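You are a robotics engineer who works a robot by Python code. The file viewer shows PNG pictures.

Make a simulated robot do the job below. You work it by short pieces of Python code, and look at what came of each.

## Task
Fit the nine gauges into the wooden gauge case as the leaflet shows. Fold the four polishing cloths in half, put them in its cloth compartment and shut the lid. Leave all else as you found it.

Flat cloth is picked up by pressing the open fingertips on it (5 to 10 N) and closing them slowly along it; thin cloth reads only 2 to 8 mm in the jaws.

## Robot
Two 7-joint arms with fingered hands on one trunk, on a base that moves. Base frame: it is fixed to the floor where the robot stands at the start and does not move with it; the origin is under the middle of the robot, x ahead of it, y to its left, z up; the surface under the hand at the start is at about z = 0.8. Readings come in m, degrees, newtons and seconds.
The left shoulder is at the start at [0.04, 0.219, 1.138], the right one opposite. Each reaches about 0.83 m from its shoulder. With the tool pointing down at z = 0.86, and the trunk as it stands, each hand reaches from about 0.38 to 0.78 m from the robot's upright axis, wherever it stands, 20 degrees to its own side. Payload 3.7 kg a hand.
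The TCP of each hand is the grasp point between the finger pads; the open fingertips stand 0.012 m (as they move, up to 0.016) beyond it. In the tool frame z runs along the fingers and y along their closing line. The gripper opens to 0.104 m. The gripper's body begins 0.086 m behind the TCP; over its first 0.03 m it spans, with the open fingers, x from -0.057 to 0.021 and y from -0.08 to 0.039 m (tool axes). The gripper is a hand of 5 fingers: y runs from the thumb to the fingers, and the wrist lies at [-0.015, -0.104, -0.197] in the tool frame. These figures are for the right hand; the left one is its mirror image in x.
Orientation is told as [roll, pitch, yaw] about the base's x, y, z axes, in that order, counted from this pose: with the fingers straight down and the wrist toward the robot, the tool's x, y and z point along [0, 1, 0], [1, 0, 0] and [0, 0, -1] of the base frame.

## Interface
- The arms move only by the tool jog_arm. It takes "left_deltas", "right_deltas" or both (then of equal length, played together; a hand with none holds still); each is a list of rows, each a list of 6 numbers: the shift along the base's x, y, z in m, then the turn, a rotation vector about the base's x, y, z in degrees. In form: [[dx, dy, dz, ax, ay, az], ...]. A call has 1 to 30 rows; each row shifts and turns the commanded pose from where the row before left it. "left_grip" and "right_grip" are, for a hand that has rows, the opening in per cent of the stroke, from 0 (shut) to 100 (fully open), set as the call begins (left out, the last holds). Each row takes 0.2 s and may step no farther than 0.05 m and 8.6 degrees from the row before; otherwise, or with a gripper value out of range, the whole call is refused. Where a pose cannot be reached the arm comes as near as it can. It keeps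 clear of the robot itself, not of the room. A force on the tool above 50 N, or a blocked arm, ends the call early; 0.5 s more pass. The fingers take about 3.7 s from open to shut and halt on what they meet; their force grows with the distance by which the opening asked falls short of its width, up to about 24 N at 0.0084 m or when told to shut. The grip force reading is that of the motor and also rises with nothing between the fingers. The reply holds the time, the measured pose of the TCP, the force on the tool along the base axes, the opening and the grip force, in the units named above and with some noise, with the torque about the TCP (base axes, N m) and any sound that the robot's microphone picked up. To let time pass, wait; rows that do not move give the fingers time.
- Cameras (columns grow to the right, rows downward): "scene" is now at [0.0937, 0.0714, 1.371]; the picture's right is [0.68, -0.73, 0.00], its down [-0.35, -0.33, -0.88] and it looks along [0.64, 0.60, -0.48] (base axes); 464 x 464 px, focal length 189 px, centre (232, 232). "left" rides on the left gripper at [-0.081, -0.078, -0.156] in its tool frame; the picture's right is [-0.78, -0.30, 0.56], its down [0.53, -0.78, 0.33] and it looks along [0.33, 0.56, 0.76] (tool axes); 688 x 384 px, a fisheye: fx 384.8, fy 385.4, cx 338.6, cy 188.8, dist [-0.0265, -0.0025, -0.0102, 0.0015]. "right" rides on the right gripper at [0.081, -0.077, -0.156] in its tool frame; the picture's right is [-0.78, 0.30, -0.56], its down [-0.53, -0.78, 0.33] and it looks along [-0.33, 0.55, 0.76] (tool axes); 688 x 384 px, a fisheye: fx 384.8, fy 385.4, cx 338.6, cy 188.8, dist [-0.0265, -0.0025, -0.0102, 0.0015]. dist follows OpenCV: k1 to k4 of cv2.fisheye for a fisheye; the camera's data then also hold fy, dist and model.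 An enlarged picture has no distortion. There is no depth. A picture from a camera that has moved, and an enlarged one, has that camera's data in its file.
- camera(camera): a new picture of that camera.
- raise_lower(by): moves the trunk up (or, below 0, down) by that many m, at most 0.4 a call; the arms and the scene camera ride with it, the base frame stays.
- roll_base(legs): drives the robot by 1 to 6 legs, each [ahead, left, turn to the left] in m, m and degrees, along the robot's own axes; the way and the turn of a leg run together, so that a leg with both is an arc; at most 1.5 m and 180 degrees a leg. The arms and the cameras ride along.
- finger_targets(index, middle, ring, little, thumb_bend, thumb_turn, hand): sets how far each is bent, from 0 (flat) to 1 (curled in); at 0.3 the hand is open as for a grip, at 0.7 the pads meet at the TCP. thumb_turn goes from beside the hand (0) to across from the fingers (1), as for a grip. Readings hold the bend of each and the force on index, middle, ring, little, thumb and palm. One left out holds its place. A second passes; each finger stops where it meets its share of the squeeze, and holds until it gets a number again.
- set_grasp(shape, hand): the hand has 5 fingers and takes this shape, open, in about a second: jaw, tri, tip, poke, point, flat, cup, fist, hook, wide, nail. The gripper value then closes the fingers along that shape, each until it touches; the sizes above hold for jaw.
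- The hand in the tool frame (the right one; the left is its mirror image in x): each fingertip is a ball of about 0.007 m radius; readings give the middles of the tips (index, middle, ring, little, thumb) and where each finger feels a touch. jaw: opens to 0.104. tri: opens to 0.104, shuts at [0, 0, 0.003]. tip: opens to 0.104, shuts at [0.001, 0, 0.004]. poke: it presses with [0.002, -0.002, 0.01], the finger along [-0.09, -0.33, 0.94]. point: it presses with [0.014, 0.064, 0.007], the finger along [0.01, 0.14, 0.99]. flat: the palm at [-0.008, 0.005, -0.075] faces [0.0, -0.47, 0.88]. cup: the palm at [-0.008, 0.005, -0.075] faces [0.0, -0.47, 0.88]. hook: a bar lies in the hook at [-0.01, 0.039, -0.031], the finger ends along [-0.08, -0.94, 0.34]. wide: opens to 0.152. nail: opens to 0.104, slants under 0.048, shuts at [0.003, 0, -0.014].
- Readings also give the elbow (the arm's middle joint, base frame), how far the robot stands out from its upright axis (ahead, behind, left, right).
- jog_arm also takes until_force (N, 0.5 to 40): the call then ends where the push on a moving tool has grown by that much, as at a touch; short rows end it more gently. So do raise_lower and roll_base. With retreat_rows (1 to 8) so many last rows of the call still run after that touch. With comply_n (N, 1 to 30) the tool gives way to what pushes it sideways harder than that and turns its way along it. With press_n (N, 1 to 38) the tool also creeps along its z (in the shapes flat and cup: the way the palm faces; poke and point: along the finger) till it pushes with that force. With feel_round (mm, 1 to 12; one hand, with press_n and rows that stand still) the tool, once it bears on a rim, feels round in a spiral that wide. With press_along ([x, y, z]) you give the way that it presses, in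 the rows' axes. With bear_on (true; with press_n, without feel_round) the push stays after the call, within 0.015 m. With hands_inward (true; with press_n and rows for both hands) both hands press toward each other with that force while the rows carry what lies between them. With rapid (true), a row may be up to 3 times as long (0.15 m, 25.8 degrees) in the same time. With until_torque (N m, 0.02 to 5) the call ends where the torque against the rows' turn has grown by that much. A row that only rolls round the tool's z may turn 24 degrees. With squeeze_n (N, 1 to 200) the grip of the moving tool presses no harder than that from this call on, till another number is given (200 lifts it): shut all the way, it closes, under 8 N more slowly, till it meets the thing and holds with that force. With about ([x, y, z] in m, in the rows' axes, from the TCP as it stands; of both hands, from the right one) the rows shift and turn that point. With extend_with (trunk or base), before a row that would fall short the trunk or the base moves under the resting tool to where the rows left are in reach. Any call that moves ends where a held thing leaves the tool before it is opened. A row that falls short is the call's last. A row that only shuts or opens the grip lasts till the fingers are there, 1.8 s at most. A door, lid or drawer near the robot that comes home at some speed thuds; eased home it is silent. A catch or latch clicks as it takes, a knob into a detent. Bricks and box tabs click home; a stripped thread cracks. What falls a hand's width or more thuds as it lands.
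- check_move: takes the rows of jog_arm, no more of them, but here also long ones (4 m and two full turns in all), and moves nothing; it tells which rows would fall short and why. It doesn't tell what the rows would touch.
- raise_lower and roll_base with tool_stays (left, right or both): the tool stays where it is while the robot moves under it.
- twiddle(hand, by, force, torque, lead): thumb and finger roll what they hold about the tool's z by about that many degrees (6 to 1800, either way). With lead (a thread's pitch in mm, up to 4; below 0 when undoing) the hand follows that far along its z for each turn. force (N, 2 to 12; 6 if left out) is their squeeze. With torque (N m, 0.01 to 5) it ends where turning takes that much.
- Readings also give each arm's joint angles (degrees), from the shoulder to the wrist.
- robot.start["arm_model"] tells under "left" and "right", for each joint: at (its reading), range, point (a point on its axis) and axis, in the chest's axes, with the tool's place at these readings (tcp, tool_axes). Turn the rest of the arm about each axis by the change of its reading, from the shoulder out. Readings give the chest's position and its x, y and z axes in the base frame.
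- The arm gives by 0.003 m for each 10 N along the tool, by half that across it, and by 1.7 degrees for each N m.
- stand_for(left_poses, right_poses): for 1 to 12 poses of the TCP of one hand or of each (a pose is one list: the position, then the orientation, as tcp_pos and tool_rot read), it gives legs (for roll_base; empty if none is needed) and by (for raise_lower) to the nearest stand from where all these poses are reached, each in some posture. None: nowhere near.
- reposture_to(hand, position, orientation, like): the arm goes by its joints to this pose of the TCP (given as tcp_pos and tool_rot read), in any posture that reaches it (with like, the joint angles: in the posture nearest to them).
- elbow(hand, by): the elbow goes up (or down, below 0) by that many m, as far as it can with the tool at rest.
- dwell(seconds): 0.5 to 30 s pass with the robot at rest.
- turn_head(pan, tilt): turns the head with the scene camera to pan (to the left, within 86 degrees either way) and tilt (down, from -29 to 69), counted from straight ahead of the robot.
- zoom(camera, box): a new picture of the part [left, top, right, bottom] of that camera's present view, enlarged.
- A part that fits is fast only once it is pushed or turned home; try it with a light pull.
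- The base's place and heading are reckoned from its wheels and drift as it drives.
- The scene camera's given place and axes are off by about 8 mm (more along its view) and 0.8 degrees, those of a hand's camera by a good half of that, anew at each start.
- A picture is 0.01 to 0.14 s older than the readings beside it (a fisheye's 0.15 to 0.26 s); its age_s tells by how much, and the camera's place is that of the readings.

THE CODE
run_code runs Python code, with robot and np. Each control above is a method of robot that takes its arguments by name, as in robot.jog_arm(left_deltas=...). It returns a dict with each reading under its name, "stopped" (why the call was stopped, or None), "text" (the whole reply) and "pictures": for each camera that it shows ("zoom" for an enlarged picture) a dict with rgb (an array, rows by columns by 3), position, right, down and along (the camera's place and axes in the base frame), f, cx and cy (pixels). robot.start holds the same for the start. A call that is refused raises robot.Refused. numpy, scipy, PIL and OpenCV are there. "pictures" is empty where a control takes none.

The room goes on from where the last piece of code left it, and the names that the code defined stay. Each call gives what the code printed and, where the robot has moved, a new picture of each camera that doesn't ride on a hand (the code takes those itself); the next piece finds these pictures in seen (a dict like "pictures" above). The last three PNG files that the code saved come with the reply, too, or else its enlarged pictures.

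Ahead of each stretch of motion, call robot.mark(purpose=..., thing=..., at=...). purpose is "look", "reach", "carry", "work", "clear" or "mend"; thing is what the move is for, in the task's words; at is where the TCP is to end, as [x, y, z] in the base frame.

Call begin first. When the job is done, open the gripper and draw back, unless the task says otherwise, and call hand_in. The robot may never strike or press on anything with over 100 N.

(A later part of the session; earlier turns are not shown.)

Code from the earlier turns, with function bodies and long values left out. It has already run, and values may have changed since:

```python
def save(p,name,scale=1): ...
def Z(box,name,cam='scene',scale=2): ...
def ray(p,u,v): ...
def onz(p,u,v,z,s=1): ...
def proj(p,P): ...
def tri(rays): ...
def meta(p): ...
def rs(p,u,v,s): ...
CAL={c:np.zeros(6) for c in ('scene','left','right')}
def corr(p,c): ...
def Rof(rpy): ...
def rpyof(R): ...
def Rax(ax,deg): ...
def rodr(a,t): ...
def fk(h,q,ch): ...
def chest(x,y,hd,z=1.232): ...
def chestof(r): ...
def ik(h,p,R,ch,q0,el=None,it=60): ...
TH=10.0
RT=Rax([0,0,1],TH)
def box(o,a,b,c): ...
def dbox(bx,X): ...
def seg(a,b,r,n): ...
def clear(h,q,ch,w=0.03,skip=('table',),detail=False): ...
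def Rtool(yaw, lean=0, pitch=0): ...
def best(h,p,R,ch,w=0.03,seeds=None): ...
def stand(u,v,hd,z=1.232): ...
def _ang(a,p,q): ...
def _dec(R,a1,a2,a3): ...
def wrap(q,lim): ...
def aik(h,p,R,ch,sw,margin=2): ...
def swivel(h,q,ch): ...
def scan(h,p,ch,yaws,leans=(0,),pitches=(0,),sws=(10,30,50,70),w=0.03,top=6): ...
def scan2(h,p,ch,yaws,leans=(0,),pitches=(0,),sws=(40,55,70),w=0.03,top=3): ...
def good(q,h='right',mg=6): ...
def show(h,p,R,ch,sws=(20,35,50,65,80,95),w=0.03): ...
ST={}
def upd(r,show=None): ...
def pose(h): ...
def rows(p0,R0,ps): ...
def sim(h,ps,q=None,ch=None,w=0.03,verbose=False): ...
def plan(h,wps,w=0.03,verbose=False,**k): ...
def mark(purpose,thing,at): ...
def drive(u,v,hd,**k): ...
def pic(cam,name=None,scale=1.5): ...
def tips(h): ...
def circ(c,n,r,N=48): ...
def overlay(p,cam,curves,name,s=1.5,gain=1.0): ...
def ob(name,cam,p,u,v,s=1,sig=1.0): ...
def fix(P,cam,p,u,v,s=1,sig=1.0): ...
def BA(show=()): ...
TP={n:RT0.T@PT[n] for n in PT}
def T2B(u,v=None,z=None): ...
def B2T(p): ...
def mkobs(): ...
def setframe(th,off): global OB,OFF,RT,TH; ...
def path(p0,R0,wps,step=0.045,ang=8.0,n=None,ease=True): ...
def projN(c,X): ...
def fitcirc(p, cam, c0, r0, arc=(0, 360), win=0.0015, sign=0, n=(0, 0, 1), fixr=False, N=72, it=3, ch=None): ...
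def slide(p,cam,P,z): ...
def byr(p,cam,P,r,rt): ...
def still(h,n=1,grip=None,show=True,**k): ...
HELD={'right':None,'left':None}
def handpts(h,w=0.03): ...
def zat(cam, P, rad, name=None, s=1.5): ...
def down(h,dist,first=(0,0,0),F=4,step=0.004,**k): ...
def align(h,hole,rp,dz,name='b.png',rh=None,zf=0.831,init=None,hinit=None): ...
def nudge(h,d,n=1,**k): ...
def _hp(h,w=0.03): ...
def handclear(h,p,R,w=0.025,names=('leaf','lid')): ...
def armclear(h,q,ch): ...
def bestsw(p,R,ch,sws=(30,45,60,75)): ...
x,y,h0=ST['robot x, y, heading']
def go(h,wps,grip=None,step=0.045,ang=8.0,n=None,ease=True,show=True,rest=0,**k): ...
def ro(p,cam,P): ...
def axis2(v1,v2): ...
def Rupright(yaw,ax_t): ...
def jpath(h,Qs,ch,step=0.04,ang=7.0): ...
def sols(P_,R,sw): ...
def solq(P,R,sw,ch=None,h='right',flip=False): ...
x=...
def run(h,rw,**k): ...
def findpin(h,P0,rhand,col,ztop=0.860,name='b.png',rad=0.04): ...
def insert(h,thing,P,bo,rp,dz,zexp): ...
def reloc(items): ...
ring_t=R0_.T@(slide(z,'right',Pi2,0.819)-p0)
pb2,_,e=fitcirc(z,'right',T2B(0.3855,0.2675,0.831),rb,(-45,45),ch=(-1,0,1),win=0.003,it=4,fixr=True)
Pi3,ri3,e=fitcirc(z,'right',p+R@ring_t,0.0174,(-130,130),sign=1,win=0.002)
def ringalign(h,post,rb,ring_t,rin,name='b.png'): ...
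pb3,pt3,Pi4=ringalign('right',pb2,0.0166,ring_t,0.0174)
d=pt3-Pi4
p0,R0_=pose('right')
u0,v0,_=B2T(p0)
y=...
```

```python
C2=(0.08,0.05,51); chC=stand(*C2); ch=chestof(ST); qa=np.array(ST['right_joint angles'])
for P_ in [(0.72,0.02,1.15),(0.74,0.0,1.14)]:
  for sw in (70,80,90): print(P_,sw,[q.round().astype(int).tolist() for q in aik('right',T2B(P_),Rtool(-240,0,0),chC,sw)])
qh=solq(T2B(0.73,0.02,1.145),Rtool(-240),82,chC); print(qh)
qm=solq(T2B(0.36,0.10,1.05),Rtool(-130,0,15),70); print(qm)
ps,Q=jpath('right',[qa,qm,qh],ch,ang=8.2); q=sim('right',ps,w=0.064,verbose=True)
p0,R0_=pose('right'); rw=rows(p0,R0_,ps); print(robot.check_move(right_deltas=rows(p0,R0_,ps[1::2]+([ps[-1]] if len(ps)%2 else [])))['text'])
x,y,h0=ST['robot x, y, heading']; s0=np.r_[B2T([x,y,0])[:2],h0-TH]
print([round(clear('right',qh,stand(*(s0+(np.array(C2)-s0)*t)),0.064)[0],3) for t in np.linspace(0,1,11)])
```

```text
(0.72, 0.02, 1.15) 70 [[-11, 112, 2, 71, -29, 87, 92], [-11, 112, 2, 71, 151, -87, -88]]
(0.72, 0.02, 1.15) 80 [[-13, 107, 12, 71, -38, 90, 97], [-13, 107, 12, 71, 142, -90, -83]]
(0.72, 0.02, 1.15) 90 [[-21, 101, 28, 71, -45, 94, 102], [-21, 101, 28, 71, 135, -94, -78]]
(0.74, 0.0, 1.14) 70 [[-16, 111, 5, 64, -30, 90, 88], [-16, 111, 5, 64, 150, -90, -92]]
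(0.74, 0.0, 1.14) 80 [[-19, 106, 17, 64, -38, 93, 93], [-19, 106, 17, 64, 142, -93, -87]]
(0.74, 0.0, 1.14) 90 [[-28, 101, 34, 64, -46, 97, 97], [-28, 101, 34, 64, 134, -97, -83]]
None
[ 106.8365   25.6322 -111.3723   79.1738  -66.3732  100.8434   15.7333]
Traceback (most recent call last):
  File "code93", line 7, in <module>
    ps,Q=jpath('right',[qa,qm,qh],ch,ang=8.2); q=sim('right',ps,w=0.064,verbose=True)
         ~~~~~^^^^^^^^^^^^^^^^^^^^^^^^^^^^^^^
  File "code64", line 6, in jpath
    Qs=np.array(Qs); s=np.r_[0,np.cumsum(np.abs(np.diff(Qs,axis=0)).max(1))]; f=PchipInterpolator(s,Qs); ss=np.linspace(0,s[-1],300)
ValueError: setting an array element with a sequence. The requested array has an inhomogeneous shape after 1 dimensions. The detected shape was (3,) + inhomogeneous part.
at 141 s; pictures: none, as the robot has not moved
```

```python
C2=(0.08,0.025,50); chC=stand(*C2)
for P_ in [(0.73,0.05,1.14),(0.75,0.06,1.14)]:
  for sw in (75,85,95): print(P_,sw,[q.round().astype(int).tolist() for q in aik('right',T2B(P_),Rtool(-240,0,0),chC,sw) if q[5]>0])
qh=solq(T2B(0.73,0.05,1.14),Rtool(-240),88,chC); print(qh)
ps,Q=jpath('right',[qa,qm,qh],ch,ang=8.2); q=sim('right',ps,w=0.064,verbose=True)
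p0,R0_=pose('right'); rw=rows(p0,R0_,ps); print(robot.check_move(right_deltas=rows(p0,R0_,ps[1::2]+([ps[-1]] if len(ps)%2 else [])))['text'])
x,y,h0=ST['robot x, y, heading']; s0=np.r_[B2T([x,y,0])[:2],h0-TH]
print([round(clear('right',qh,stand(*(s0+(np.array(C2)-s0)*t)),0.064)[0],3) for t in np.linspace(0,1,11)])
for P_,y in (((0.3845,0.3862,0.845),-155),((0.318,0.373,0.845),180)): print([q.round().astype(int).tolist() for q in aik('right',T2B(P_),Rtool(y),chC,65)][:1])
```

```text
(0.73, 0.05, 1.14) 75 [[-37, 112, 32, 66, -35, 85, 98]]
(0.73, 0.05, 1.14) 85 [[-47, 108, 50, 66, -43, 89, 102], [133, 72, -130, 66, -43, 89, 102]]
(0.73, 0.05, 1.14) 95 [[-63, 106, 74, 66, -51, 93, 106], [117, 74, -106, 66, -51, 93, 106]]
(0.75, 0.06, 1.14) 75 [[-47, 115, 42, 58, -35, 88, 96], [133, 65, -138, 58, -35, 88, 96]]
(0.75, 0.06, 1.14) 85 [[-56, 112, 59, 58, -43, 91, 100], [124, 68, -121, 58, -43, 91, 100]]
(0.75, 0.06, 1.14) 95 [[112, 70, -101, 58, -52, 95, 103]]
[ 128.894    72.5793 -123.3189   66.1037  -45.624    90.1471  103.548 ]
0 [0.3831 0.2616 0.9046] [  82.    2. -105.   67. -123.   90.  -60.] 82 0.096 leaf/hand 0.0
1 [0.3751 0.2518 0.914 ] [  83.    4. -102.   69. -120.   93.  -54.] 84 0.099 leaf/hand 0.0
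2 [0.3679 0.2409 0.9242] [  83.    6.  -99.   71. -117.   97.  -49.] 86 0.101 leaf/hand 0.0
3 [0.3618 0.2291 0.935 ] [  83.    8.  -97.   72. -114.  101.  -43.] 88 0.106 leaf/hand 0.0
4 [0.3567 0.2166 0.9464] [  83.   10.  -94.   74. -111.  104.  -37.] 90 0.114 leaf/hand 0.0
5 [0.3527 0.2036 0.9583] [  83.   12.  -92.   75. -108.  107.  -30.] 91 0.124 leaf/hand 0.0
6 [0.3498 0.1902 0.9705] [  84.   14.  -89.   76. -105.  110.  -24.] 93 0.135 leaf/hand 0.0
7 [0.3481 0.1766 0.9831] [  84.   16.  -87.   77. -102.  113.  -17.] 95 0.146 leaf/hand 0.0
8 [0.3476 0.1628 0.9958] [ 85.  18. -87.  78. -97. 114. -10.] 94 0.155 leaf/hand 0.0004
9 [0.3483 0.1488 1.0085] [ 87.  20. -88.  78. -92. 114.  -3.] 93 0.164 leaf/hand 0.0007
10 [0.3502 0.1347 1.0211] [ 89.  22. -88.  79. -88. 114.   4.] 92 0.168 leaf/hand 0.0006
11 [0.3534 0.1203 1.0335] [ 91.  25. -89.  79. -85. 114.  11.] 91 0.169 leaf/hand 0.0004
12 [0.3578 0.1057 1.0455] [ 92.  27. -89.  79. -82. 114.  17.] 91 0.166 leaf/hand 0.0003
13 [0.3631 0.0908 1.0571] [ 93.  29. -88.  79. -80. 114.  24.] 91 0.162 leaf/hand 0.0002
14 [0.368  0.0753 1.0681] [ 94.  32. -88.  79. -78. 114.  30.] 91 0.159 leaf/hand 0.0002
15 [0.3723 0.0595 1.0786] [ 95.  34. -87.  79. -76. 114.  36.] 92 0.157 leaf/hand 0.0
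16 [0.3761 0.0434 1.0884] [ 96.  36. -86.  79. -74. 114.  42.] 93 0.155 leaf/hand 0.0
17 [0.3793 0.0271 1.0977] [ 97.  39. -86.  78. -73. 113.  47.] 94 0.153 leaf/hand 0.0
18 [0.3822 0.0106 1.1063] [ 97.  42. -85.  78. -71. 113.  53.] 95 0.152 leaf/hand 0.0
19 [ 0.3846 -0.0061  1.1142] [ 98.  44. -84.  77. -70. 112.  58.] 96 0.152 leaf/hand 0.0
20 [ 0.3866 -0.0229  1.1214] [ 99.  47. -84.  77. -69. 112.  63.] 97 0.152 leaf/hand 0.0
21 [ 0.3884 -0.0398  1.1278] [ 99.  49. -83.  76. -67. 111.  69.] 97 0.153 leaf/hand 0.0
22 [ 0.3898 -0.0569  1.1335] [100.  52. -83.  75. -66. 110.  73.] 98 0.154 leaf/hand 0.0
23 [ 0.391  -0.0741  1.1383] [100.  55. -83.  74. -65. 109.  78.] 99 0.155 leaf/hand 0.0
24 [ 0.3919 -0.0915  1.1423] [100.  57. -82.  73. -64. 108.  83.] 100 0.157 leaf/hand 0.0
25 [ 0.3927 -0.109   1.1454] [100.  60. -82.  72. -63. 106.  87.] 101 0.158 leaf/hand 0.0
26 [ 0.3933 -0.1268  1.1475] [100.  63. -82.  71. -62. 105.  92.] 102 0.16 leaf/hand 0.0
27 [ 0.3936 -0.1448  1.1486] [100.  65. -81.  70. -61. 103.  96.] 103 0.162 leaf/hand 0.0
28 [ 0.3938 -0.1632  1.1487] [100.  68. -81.  69. -61. 102. 100.] 103 0.163 leaf/hand 0.0
29 [ 0.3937 -0.1818  1.1478] [100.  71. -81.  68. -60. 100. 104.] 104 0.165 leaf/hand 0.0
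30 [ 0.3933 -0.2008  1.1456] [100.  73. -81.  67. -59.  98. 108.] 104 0.158 leaf/hand 0.0
31 [ 0.3931 -0.2095  1.1442] [ 99.  74. -81.  66. -59.  97. 109.] 104 0.154 leaf/hand 0.0001
sim worst (np.float64(0.096), 'leaf/hand', 0) err 0.0007 end q [ 99.  74. -81.  66. -59.  97. 109.] sw 104 rows 32
every row is in reach
right fingertips at the last pose, as now bent (base frame): [[0.413, -0.098, 1.14], [0.429, -0.096, 1.14], [0.451, -0.14, 1.199], [0.462, -0.14, 1.206], [0.429, -0.175, 1.141]]
[np.float64(0.152), np.float64(0.126), np.float64(0.095), np.float64(0.07), np.float64(0.058), np.float64(0.058), np.float64(0.063), np.float64(0.075), np.float64(0.09), np.float64(0.106), np.float64(0.114)]
[[78, -5, -120, 32, -39, 86, 53]]
[[85, 6, -121, 66, -37, 54, 84]]
at 141 s; pictures: scene
```

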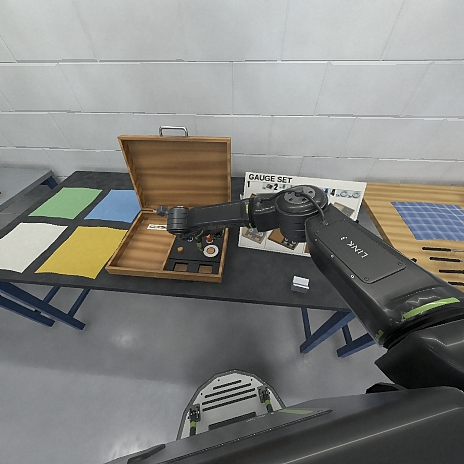

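```python
C2=(0.08,0.04,50)
mark('reach','small ring gauge',T2B(0.699,0.034,0.817))
run('right',rw)
qh=np.array(ST['right_joint angles'])
cl=[round(float(clear('right',qh,stand(*(s0+(np.array(C2)-s0)*t)),0.064)[0]),3) for t in np.linspace(0,1,11)]; print(cl)
if min(cl)>0.04:
    r=drive(C2[0],C2[1],C2[2]-1.0); upd(r,'r')
    upd(robot.turn_head(pan=-33,tilt=45))
    S21=pic('scene','a.png',2); R21=pic('right','b.png')
```

```text
right T [ 0.3915 -0.0742  1.139 ] rot [-3.4, 14.4, 153.6] F [0.4, 0.4, -0.3] w 0.064 gf 0.0 ff [0.0, 0.0, 0.0, 0.1, 0.1, 0.1] q [114.8, 53.5, -107.1, 73.5, -54.3, 101.2, 73.1] sw 84
>> None ["right joints allow a turn about the tool's z of: [90.0, -250.0]"]
right T [ 0.393  -0.2101  1.1448] rot [0.4, 0.0, 96.3] F [0.2, 0.3, 0.0] w 0.064 gf 0.2 ff [0.0, 0.0, 0.0, 0.1, 0.0, 0.0] q [119.5, 73.4, -109.6, 65.3, -49.9, 93.1, 105.4] sw 93
>> None ["right joints allow a turn about the tool's z of: [50.0, -40.0]"]
[0.153, 0.127, 0.095, 0.071, 0.06, 0.06, 0.064, 0.075, 0.09, 0.106, 0.1]
base [0.0813 0.0305] 47.97662285099946 t 151.8
right T [0.7338 0.0347 1.1437] rot [0.5, 0.0, 127.3] F [-0.1, 0.1, -0.1] w 0.064 gf 0.0 ff [0.1, 0.0, 0.0, 0.0, 0.0, 0.0] q [119.4, 73.3, -109.6, 65.3, -49.9, 93.0, 105.4] sw 93
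at 153 s; pictures: scene, a.png, b.png
```

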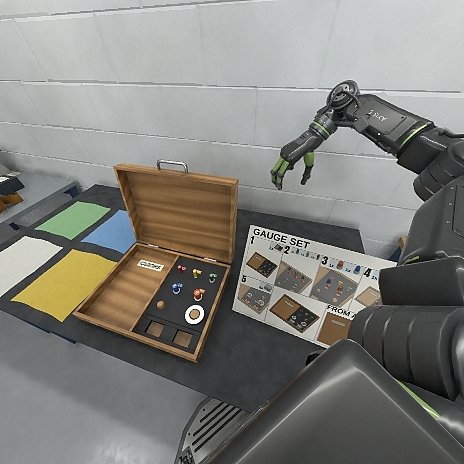

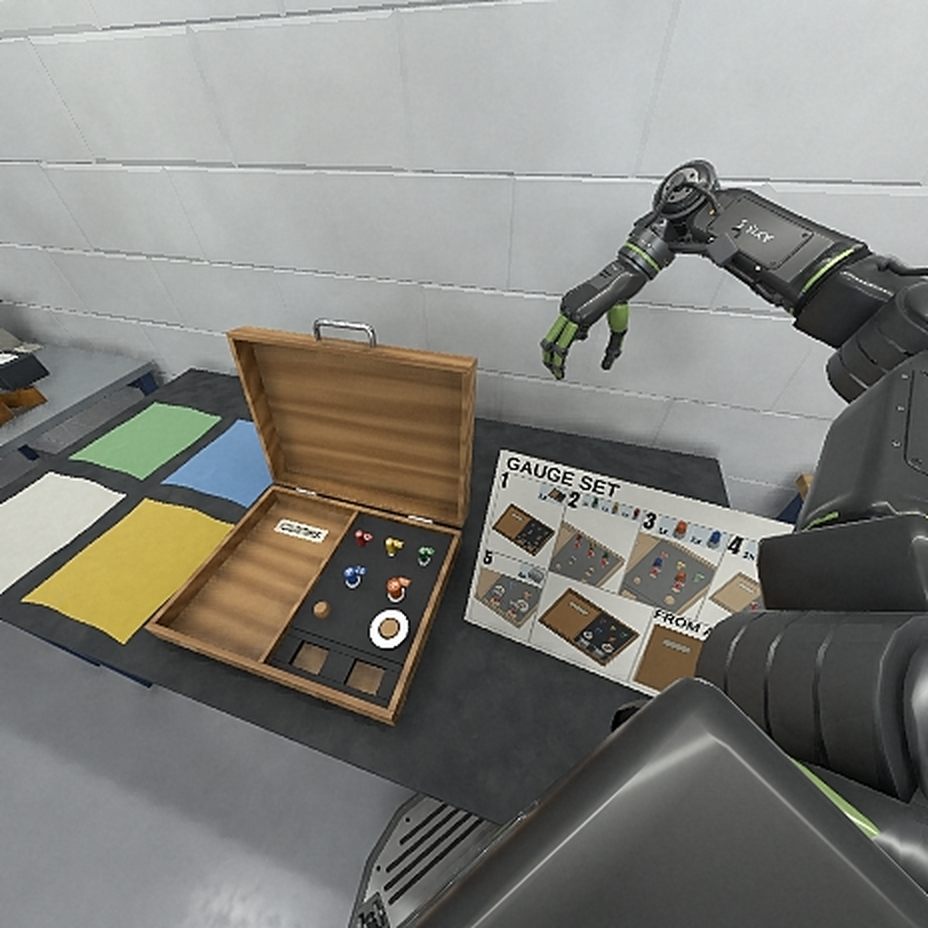

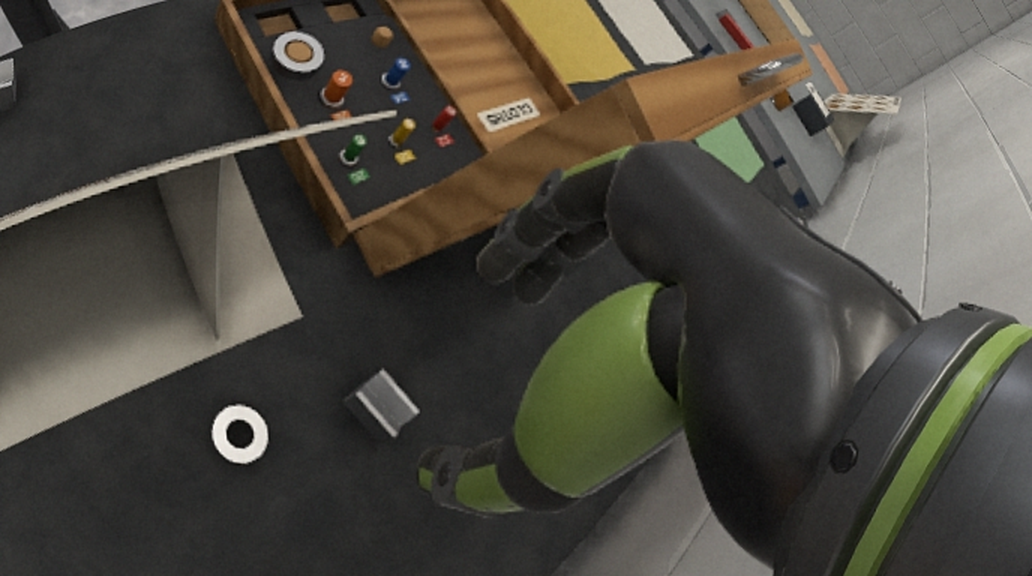

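```python
TP['postB']=np.array([0.386,0.2665,0.8485]); TP['postS']=np.array([0.3845,0.3862,0.8485])
reloc([('postB','scene',S21,388,628,2),('postS','scene',S21,319,607,2),('leafUL','scene',S21,502,448,2),('leafLL','scene',S21,464,619,2),('lidTRi','scene',S21,470,364,2),('lidTRo','scene',S21,477,358,2),('caseBR','scene',S21,461,529,2)])
c=corr(R21,CAL['right']); print('ring2',B2T(onz(c,240,434,0.82,1.5)),'foot',B2T(onz(c,302,316,0.808,1.5)),TP['foot'],'postB',B2T(onz(c,298,51,0.8485,1.5)))
Pr=onz(c,240,434,0.82,1.5); Rg=Rtool(-238)
wps=[(Pr+[0,0,0.15]+RT@[0.008,0,0],Rg),(Pr+[0,0,0.05],Rg)]
rw=plan('right',wps+[(Pr,Rg)],w=0.064,verbose=True)
```

```text
frame [7.6822 0.0054 0.0089] was 9.323377149000535 [0.0029 0.0076] res mm [2.8 4.  2.8 1.4 4.5 0.2 3.3]
base [0.0778 0.0319] 49.61781925911364
ring2 [0.7013 0.0298 0.82  ] foot [0.6399 0.1404 0.808 ] [0.6374 0.1442 0.8089] postB [0.3872 0.2614 0.8485]
0 [0.7259 0.0495 1.1225] [ 118.   76. -110.   68.  -50.   90.  104.] 92 0.111 leaf/hand 0.0
1 [0.7211 0.0413 1.0826] [ 114.   79. -112.   72.  -50.   86.  101.] 89 0.096 leaf/hand 0.0
2 [0.7165 0.0349 1.0424] [ 110.   80. -114.   74.  -49.   81.   98.] 85 0.087 leaf/hand 0.0
3 [0.7124 0.0309 1.0018] [ 106.   81. -116.   75.  -47.   76.   93.] 80 0.085 leaf/hand 0.0
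4 [0.7085 0.0298 0.9611] [ 101.   80. -118.   75.  -45.   71.   88.] 75 0.089 leaf/hand 0.0
5 [0.7042 0.0298 0.9203] [  95.   78. -120.   73.  -41.   65.   83.] 68 0.076 leaf/hand 0.0
6 [0.7015 0.0298 0.8794] [  89.   75. -122.   70.  -35.   60.   77.] 62 0.074 leaf/hand 0.0
7 [0.7013 0.0298 0.8384] [  81.   71. -122.   65.  -29.   57.   70.] 56 0.063 leaf/arm 0.0001
8 [0.7013 0.0298 0.82  ] [  78.   69. -121.   62.  -26.   57.   67.] 53 0.055 leaf/arm 0.0
sim worst (np.float64(0.055), 'leaf/arm', 8) err 0.0001 end q [  78.   69. -121.   62.  -26.   57.   67.] sw 53 rows 9
every row is in reach
at 153 s; pictures: scene
```

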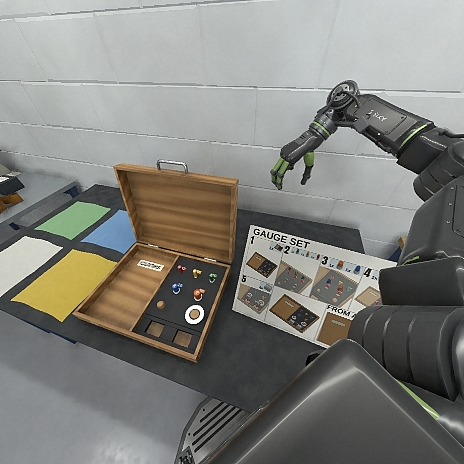

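```python
go('right',wps,grip=63,rest=2); print(armclear('right',ST['right_joint angles'],chestof(ST)))
z=zat('right',Pr,0.05,'b.png'); c=corr(z,CAL['right'])
Pr,ro_,e=fitcirc(z,'right',Pr,0.024,(40,320),sign=-1,win=0.005,it=5); Pi,ri,e2=fitcirc(z,'right',Pr,0.0124,(0,360),sign=1,win=0.002); print(B2T(Pr),ro_,e,B2T(Pi),ri,e2, 'by size',B2T(byr(z,'right',Pi,ri,0.0125)),B2T(byr(z,'right',Pr,ro_,0.024)))
overlay(z,'right',[('red',circ(Pr,[0,0,1],ro_)),('red',circ(Pi,[0,0,1],ri)),('cyan',circ(Pi-[0,0,0.016],[0,0,1],ri))],'b.png',gain=1.5)
```

```text
right T [0.7004 0.0294 0.8725] rot [0.1, 0.1, 129.5] F [-0.1, 0.2, -0.2] w 0.0653 gf 0.0 ff [0.1, 0.1, 0.0, 0.0, 0.1, 0.0] q [86.7, 74.9, -120.5, 69.5, -34.6, 60.2, 76.1] sw 61
>> None ["right joints allow a turn about the tool's z of: [50.0, -280.0]"]
0.08145937266022638
[0.7012 0.0307 0.82  ] 0.024023181989612955 0.03259693090072705 [0.7011 0.0307 0.82  ] 0.012437461512877982 0.02312518443805764 by size [0.7012 0.0312 0.8189] [0.7011 0.0306 0.8202]
at 155 s; pictures: scene, b.png
```

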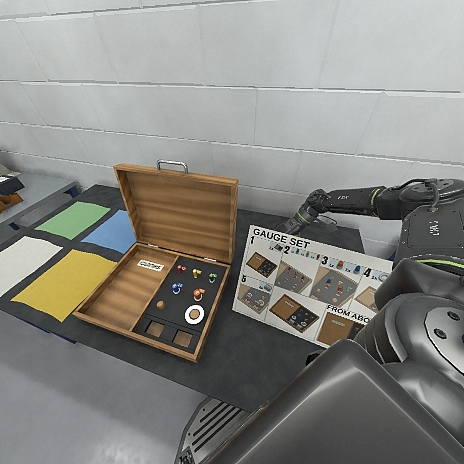

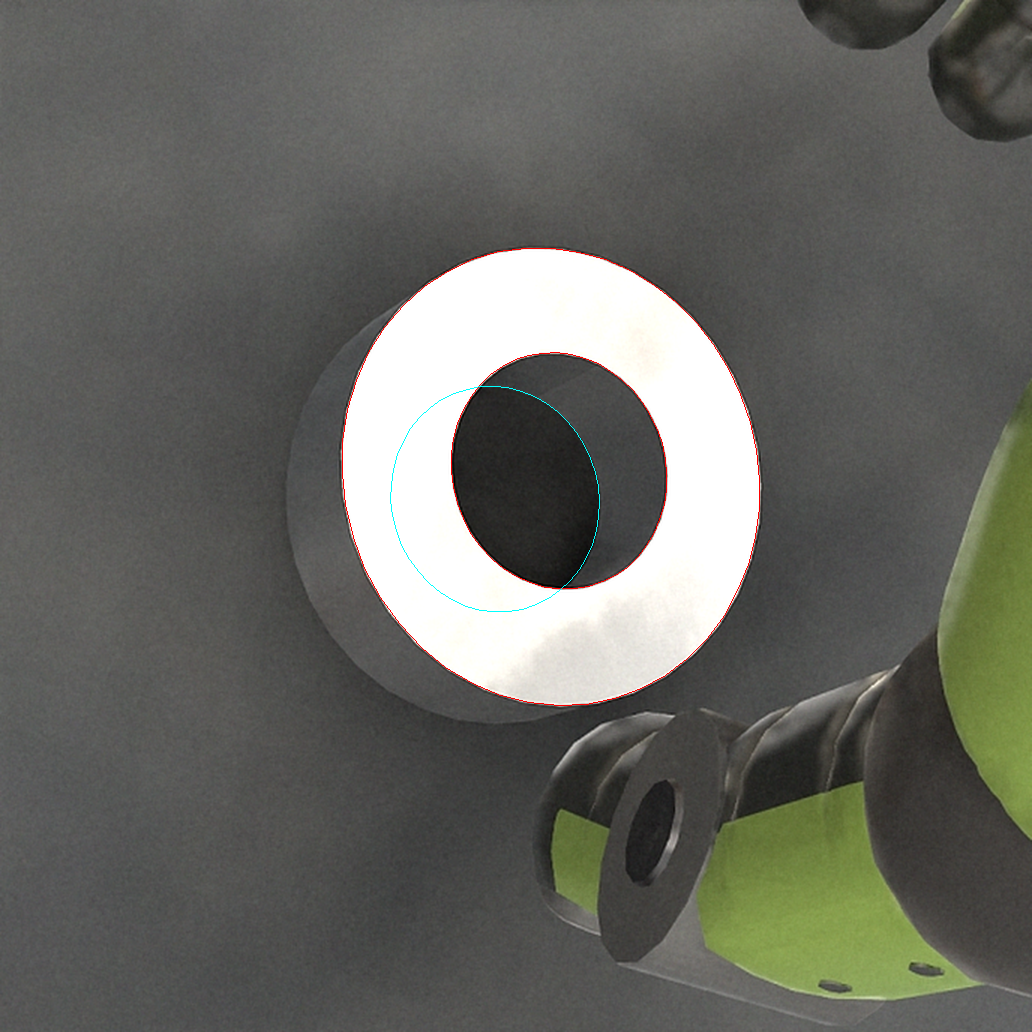

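```python
Pg=np.r_[Pr[:2],0.8175]
go('right',[(Pg+[0,0,0.005],Rg)],step=0.025,show=False,ease=False)
r=down('right',0.006,F=2.5,step=0.003)
r=still('right',3,grip=0,squeeze_n=12); print(ST['right_fingertips'],ST['right_touch'])
zg=pose('right')[0][2]; HELD['right']=([0,0,-0.005],0.027)
p0,R0_=pose('right'); u0,v0,_=B2T(p0); H=TP['postS']
z=zat('right',p0,0.05,'b.png'); Pi2,ri2,e2=fitcirc(z,'right',np.r_[Pi[:2],0.8195],0.0125,(-130,130),sign=1,win=0.002); ring_t=R0_.T@(Pi2-p0); print(ring_t,ri2,e2)
wps=[(T2B(u0,v0,0.87),Rg),(T2B(0.715,0.04,1.03),Rtool(125)),(T2B(0.62,0.08,1.14),Rtool(135)),(T2B(0.47,0.20,1.10),Rtool(160)),(T2B(H[0]+0.003,H[1]-0.03,0.95),Rtool(197)),(T2B(H[0],H[1],0.875),Rtool(200))]
rw=plan('right',wps,w=0.048,verbose=True)
```

```text
>> None ["right joints allow a turn about the tool's z of: [50.0, -280.0]"]
right T [0.7018 0.0315 0.8182] rot [-0.2, 0.2, 130.0] F [0.1, -0.2, 0.1] w 0.0653 gf 0.1 ff [0.0, 0.0, 0.1, 0.0, 0.0, 0.0] q [76.0, 69.0, -118.8, 61.6, -26.8, 57.1, 67.1] sw 54
>> None ["right joints allow a turn about the tool's z of: [50.0, -290.0]"]
right T [0.7016 0.0316 0.8184] rot [-0.2, 0.2, 130.0] F [-0.6, 0.0, 0.0] w 0.0393 gf 8.8 ff [4.7, 4.2, 0.0, 0.0, 8.3, 0.0] q [76.0, 69.0, -118.8, 61.7, -26.8, 57.1, 67.1] sw 54
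>> None ["right joints allow a turn about the tool's z of: [50.0, -290.0]"]
[[0.009, 0.0279, 0.0036], [-0.0096, 0.0269, 0.0038], [-0.024, -0.0072, -0.0648], [-0.0358, -0.0074, -0.0695], [0.0, -0.0297, 0.0029]] [[0.007, 0.0223, 0.0041], [-0.0054, 0.022, 0.0038], None, None, [-0.0005, -0.0229, 0.0028]]
[ 0.0012 -0.0017 -0.0011] 0.01240418818492681 0.0242448839840759
0 [0.7016 0.0316 0.8428] [  81.   72. -120.   66.  -31.   58.   71.] 58 0.064 leaf/arm 0.0
1 [0.702  0.0317 0.8872] [  89.   76. -120.   71.  -37.   62.   78.] 64 0.074 leaf/hand 0.0
2 [0.7058 0.033  0.9314] [  96.   78. -119.   73.  -42.   67.   84.] 70 0.082 leaf/hand 0.0
3 [0.711  0.0354 0.9754] [ 102.   79. -117.   73.  -45.   73.   88.] 76 0.089 leaf/hand 0.0
4 [0.7148 0.039  1.0195] [ 107.   79. -115.   73.  -47.   80.   92.] 81 0.085 leaf/hand 0.0
5 [0.7064 0.045  1.0621] [ 112.   78. -113.   74.  -49.   86.   95.] 86 0.081 leaf/hand 0.0
6 [0.6826 0.054  1.0983] [ 117.   79. -111.   79.  -50.   89.  101.] 91 0.063 leaf/hand 0.0
7 [0.6514 0.0659 1.1274] [ 120.   79. -109.   86.  -50.   91.  107.] 94 0.056 leaf/hand 0.0
8 [0.6137 0.0834 1.1399] [ 121.   79. -108.   93.  -48.   90.  111.] 95 0.052 leaf/hand 0.0
9 [0.5762 0.1068 1.1356] [ 121.   76. -108.   99.  -47.   87.  112.] 93 0.045 leaf/hand 0.0
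10 [0.5409 0.1326 1.1277] [ 119.   72. -109.  103.  -45.   82.  112.] 90 0.051 leaf/hand 0.0
11 [0.5078 0.1603 1.1174] [ 117.   67. -109.  106.  -44.   78.  112.] 86 0.065 leaf/hand 0.0
12 [0.4779 0.1904 1.1045] [ 114.   60. -108.  106.  -44.   74.  111.] 83 0.089 leaf/hand 0.0
13 [0.4534 0.2228 1.0872] [ 110.   51. -108.  103.  -43.   72.  106.] 79 0.109 lid/arm 0.0
14 [0.4328 0.2546 1.0641] [ 106.   43. -108.   99.  -43.   72.  101.] 77 0.105 lid/arm 0.0
15 [0.4153 0.2852 1.0371] [ 102.   35. -107.   92.  -43.   72.   96.] 76 0.1 lid/arm 0.0
16 [0.401  0.3143 1.0068] [  97.   27. -107.   84.  -44.   74.   90.] 75 0.097 lid/arm 0.0
17 [0.3908 0.3412 0.9731] [  93.   19. -107.   74.  -45.   77.   82.] 75 0.099 lid/arm 0.0001
18 [0.3865 0.364  0.9353] [  88.   11. -108.   63.  -46.   81.   74.] 75 0.107 lid/arm 0.0001
19 [0.3847 0.3803 0.8941] [  83.    5. -109.   51.  -47.   82.   67.] 75 0.106 leaf/arm 0.0001
20 [0.3845 0.3862 0.875 ] [  80.    2. -109.   45.  -48.   83.   64.] 75 0.108 leaf/arm 0.0
sim worst (np.float64(0.045), 'leaf/hand', 9) err 0.0001 end q [  80.    2. -109.   45.  -48.   83.   64.] sw 75 rows 21
every row is in reach
at 159 s; pictures: scene, b.png
```

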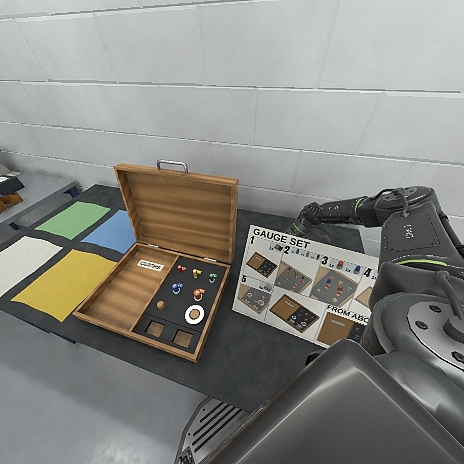

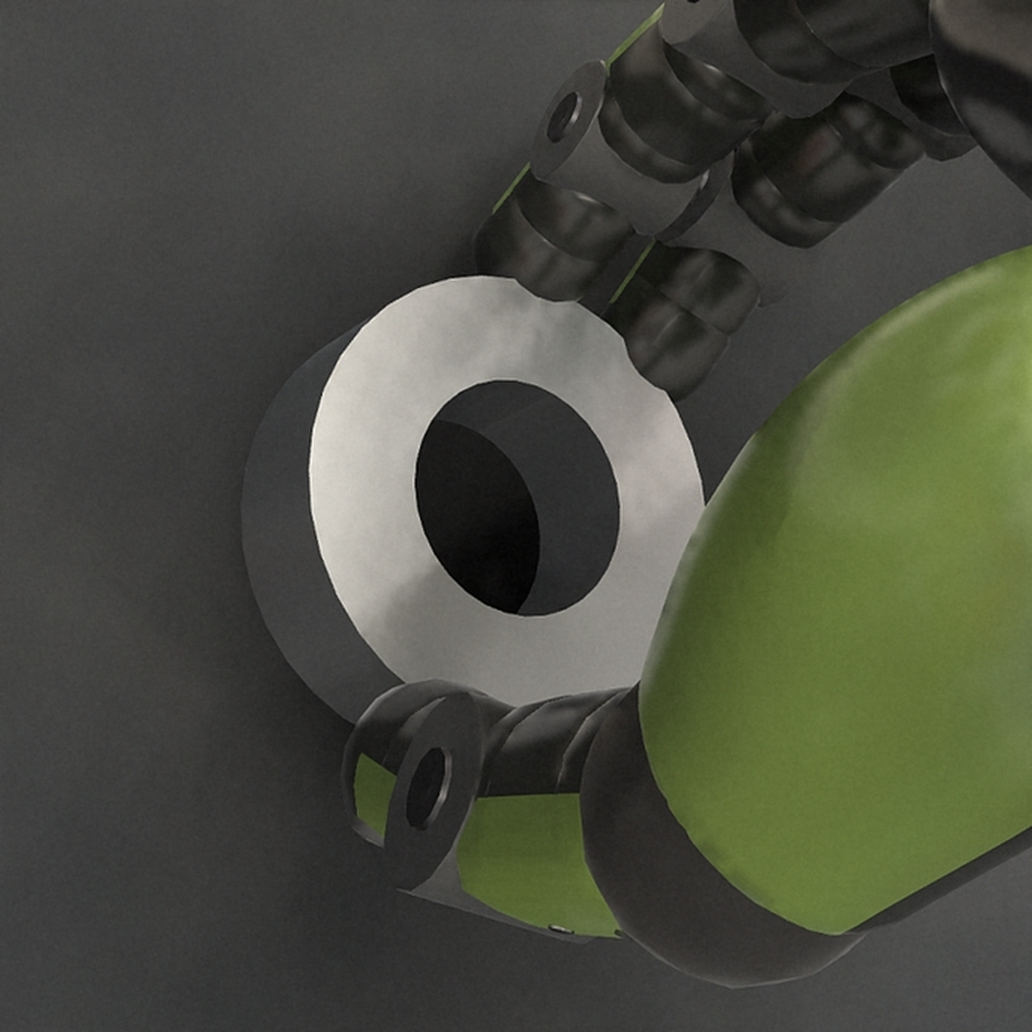

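```python
wps[-1]=(T2B(H[0],H[1],0.878),Rtool(200))
mark('carry','small ring gauge',T2B(H[0],H[1],0.846))
go('right',wps,rest=2)
pb3,pt3,Pi4=ringalign('right',T2B(H),0.0116,ring_t,0.0124); s_=zat('scene',pose('right')[0]-[0,0,.02],0.04,'a.png',2)
```

```text
right T [0.385  0.3865 0.8777] rot [0.3, -0.2, -152.4] F [-0.1, 0.3, -1.8] w 0.0399 gf 11.7 ff [6.4, 5.0, 0.0, 0.0, 11.5, 0.0] q [80.0, 3.4, -107.8, 46.6, -49.1, 83.7, 64.9] sw 77
>> None ["right joints allow a turn about the tool's z of: [80.0, -270.0]"]
base [0.3861 0.3881 0.831 ] 0.15 top [0.3849 0.3877 0.8485] 0.15 ring [0.3881 0.3852 0.8788] 0.0124 0.06
at 165 s; pictures: scene, b.png, a.png
```

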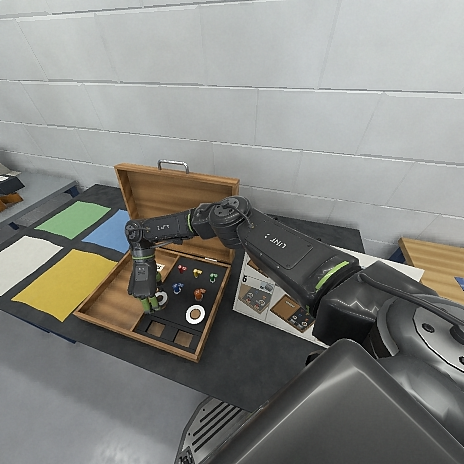

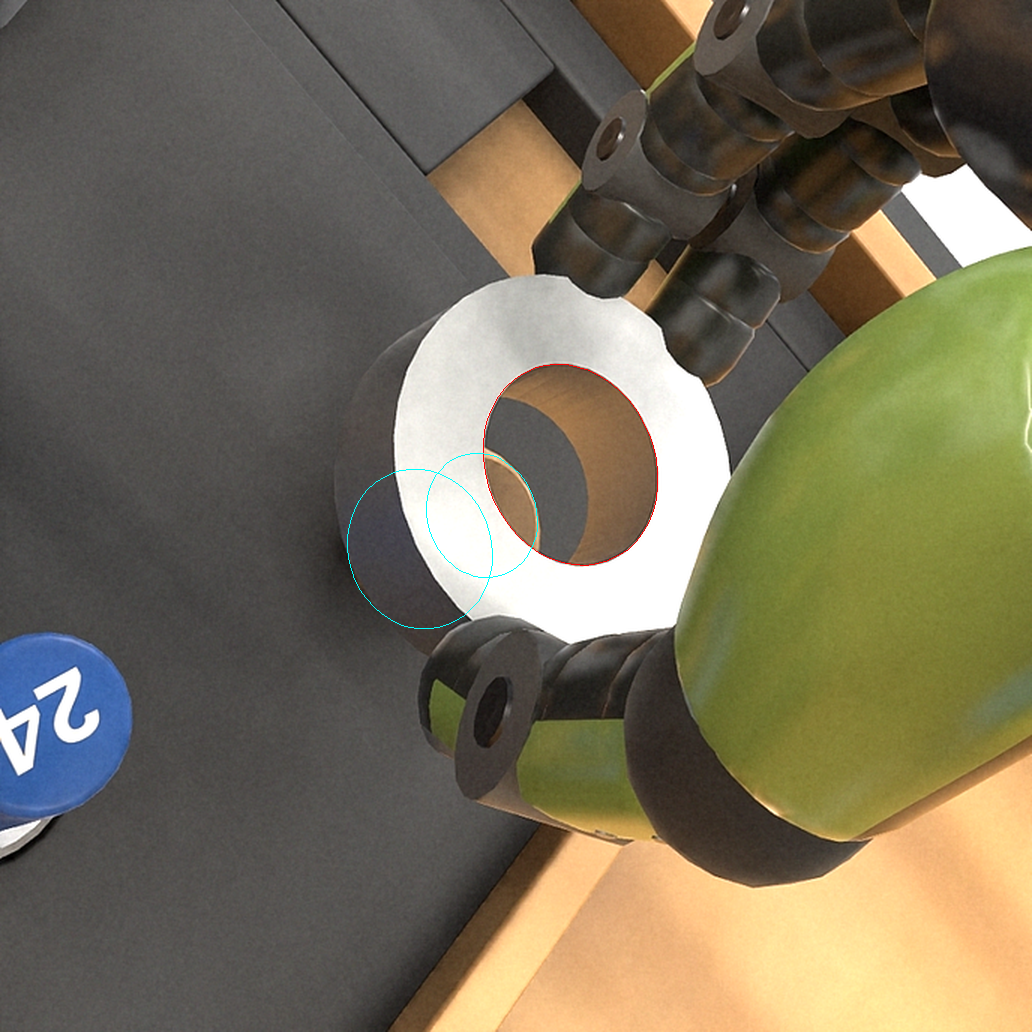

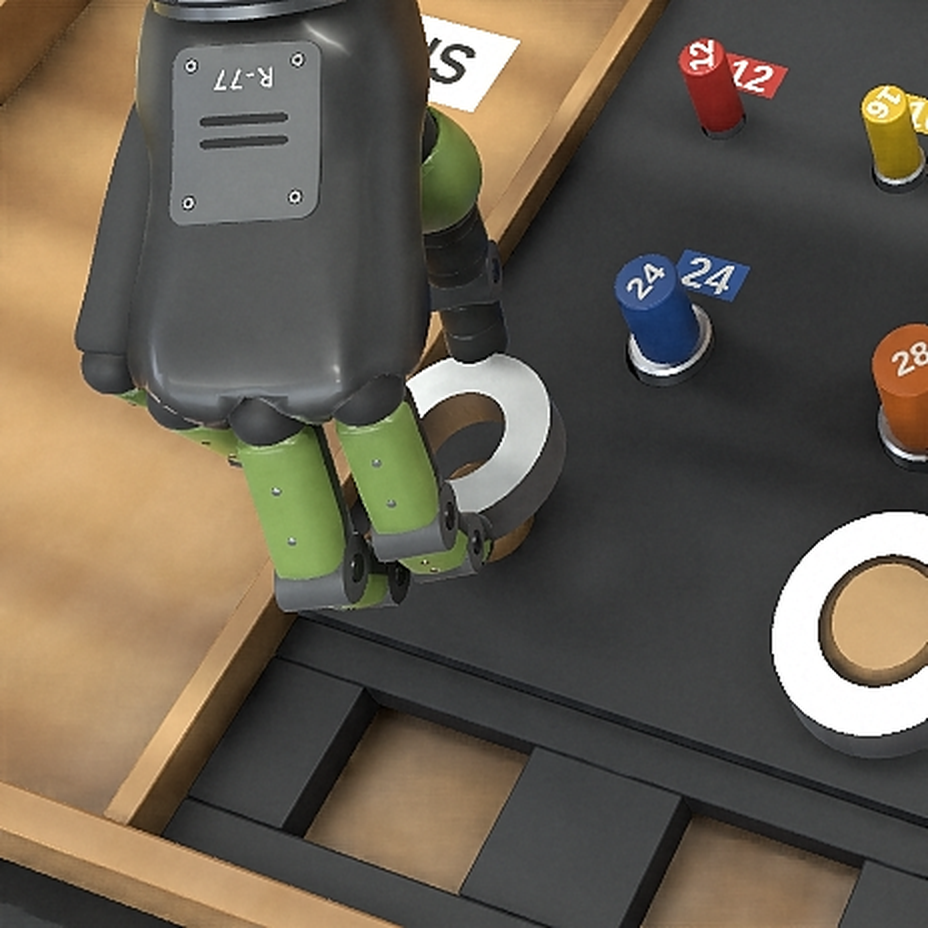

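```python
z=zat('right',pose('right')[0]-[0,0,0.012],0.06); c=corr(z,CAL['right'])
print('pocket NR',B2T(onz(c,524,99,0.825,1.5)),'(0.3003,0.3472)','blue',B2T(onz(c,47,722,0.868,1.5)))
d=pt3-Pi4
upd(robot.jog_arm(right_deltas=[[float(d[0]),float(d[1]),-0.006,0,0,0],[0,0,-0.005,0,0,0],[0.]*6,[0.]*6]),'r')
pb3,pt3,Pi4=ringalign('right',pt3,0.0116,ring_t,0.0124)
```

```text
pocket NR [0.3115 0.3479 0.825 ] (0.3003,0.3472) blue [0.4484 0.3651 0.868 ]
right T [0.3821 0.3889 0.8666] rot [0.3, -0.3, -152.4] F [0.0, 0.1, -1.7] w 0.0386 gf 12.3 ff [5.7, 5.7, 0.0, 0.0, 11.3, 0.1] q [78.6, 1.9, -108.0, 44.1, -49.4, 83.6, 63.8] sw 77
>> None ["right joints allow a turn about the tool's z of: [80.0, -280.0]"]
base [0.3844 0.3887 0.831 ] 0.3 top [0.3848 0.3877 0.8485] 0.17 ring [0.3854 0.3879 0.8677] 0.0124 0.08
at 166 s; pictures: scene, b.png
```

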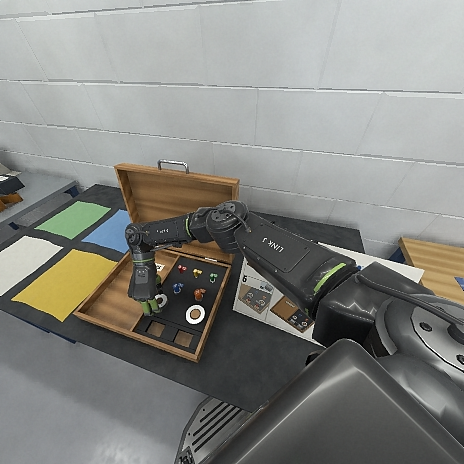

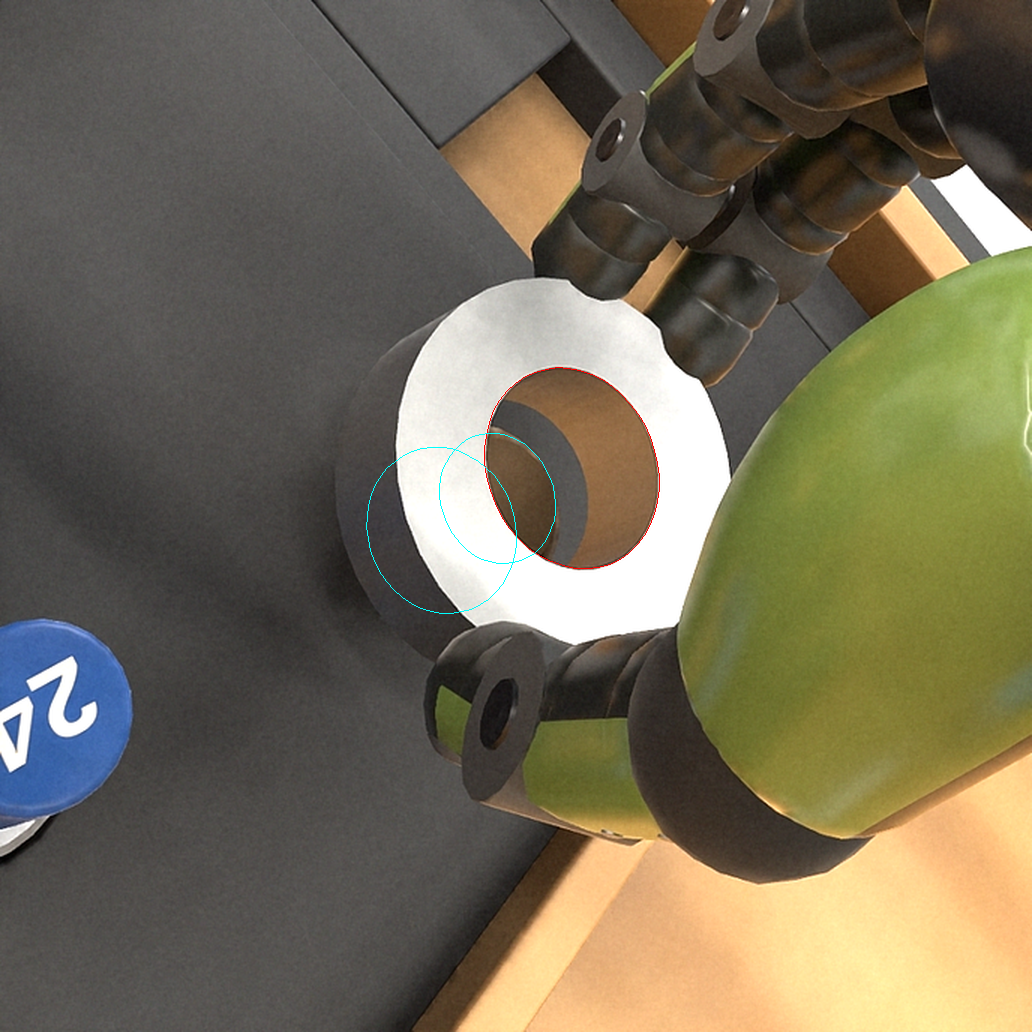

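```python
mark('work','small ring gauge',np.r_[pt3[:2],0.846])
d=pt3-Pi4; r=down('right',0.029,[d[0]*0.8,d[1]*0.8,0],F=4); print('expected',0.831+0.0148)
z=zat('right',pose('right')[0],0.06,'b.png'); s_=zat('scene',pose('right')[0],0.04,'a.png',2)
```

```text
right T [0.3817 0.3894 0.8474] rot [0.3, -0.3, -152.4] F [-0.5, 0.2, -1.6] w 0.0389 gf 12.2 ff [6.2, 6.2, 0.0, 0.0, 11.9, 0.0] q [76.3, 0.3, -108.3, 40.4, -50.1, 83.4, 61.7] sw 77
>> stopped in row 8 (right hand): the force on the tool changed by as much as was asked; the commanded pose now lies on the row's line, as far along as the tool got ["right joints allow a turn about the tool's z of: [80.0, -30.0]", "stopped in row 8 (right hand): the force on the tool changed by as much as was asked; the commanded pose now lies on the row's line, as far along as the tool got"]
expected 0.8458
at 168 s; pictures: scene, b.png, a.png
```

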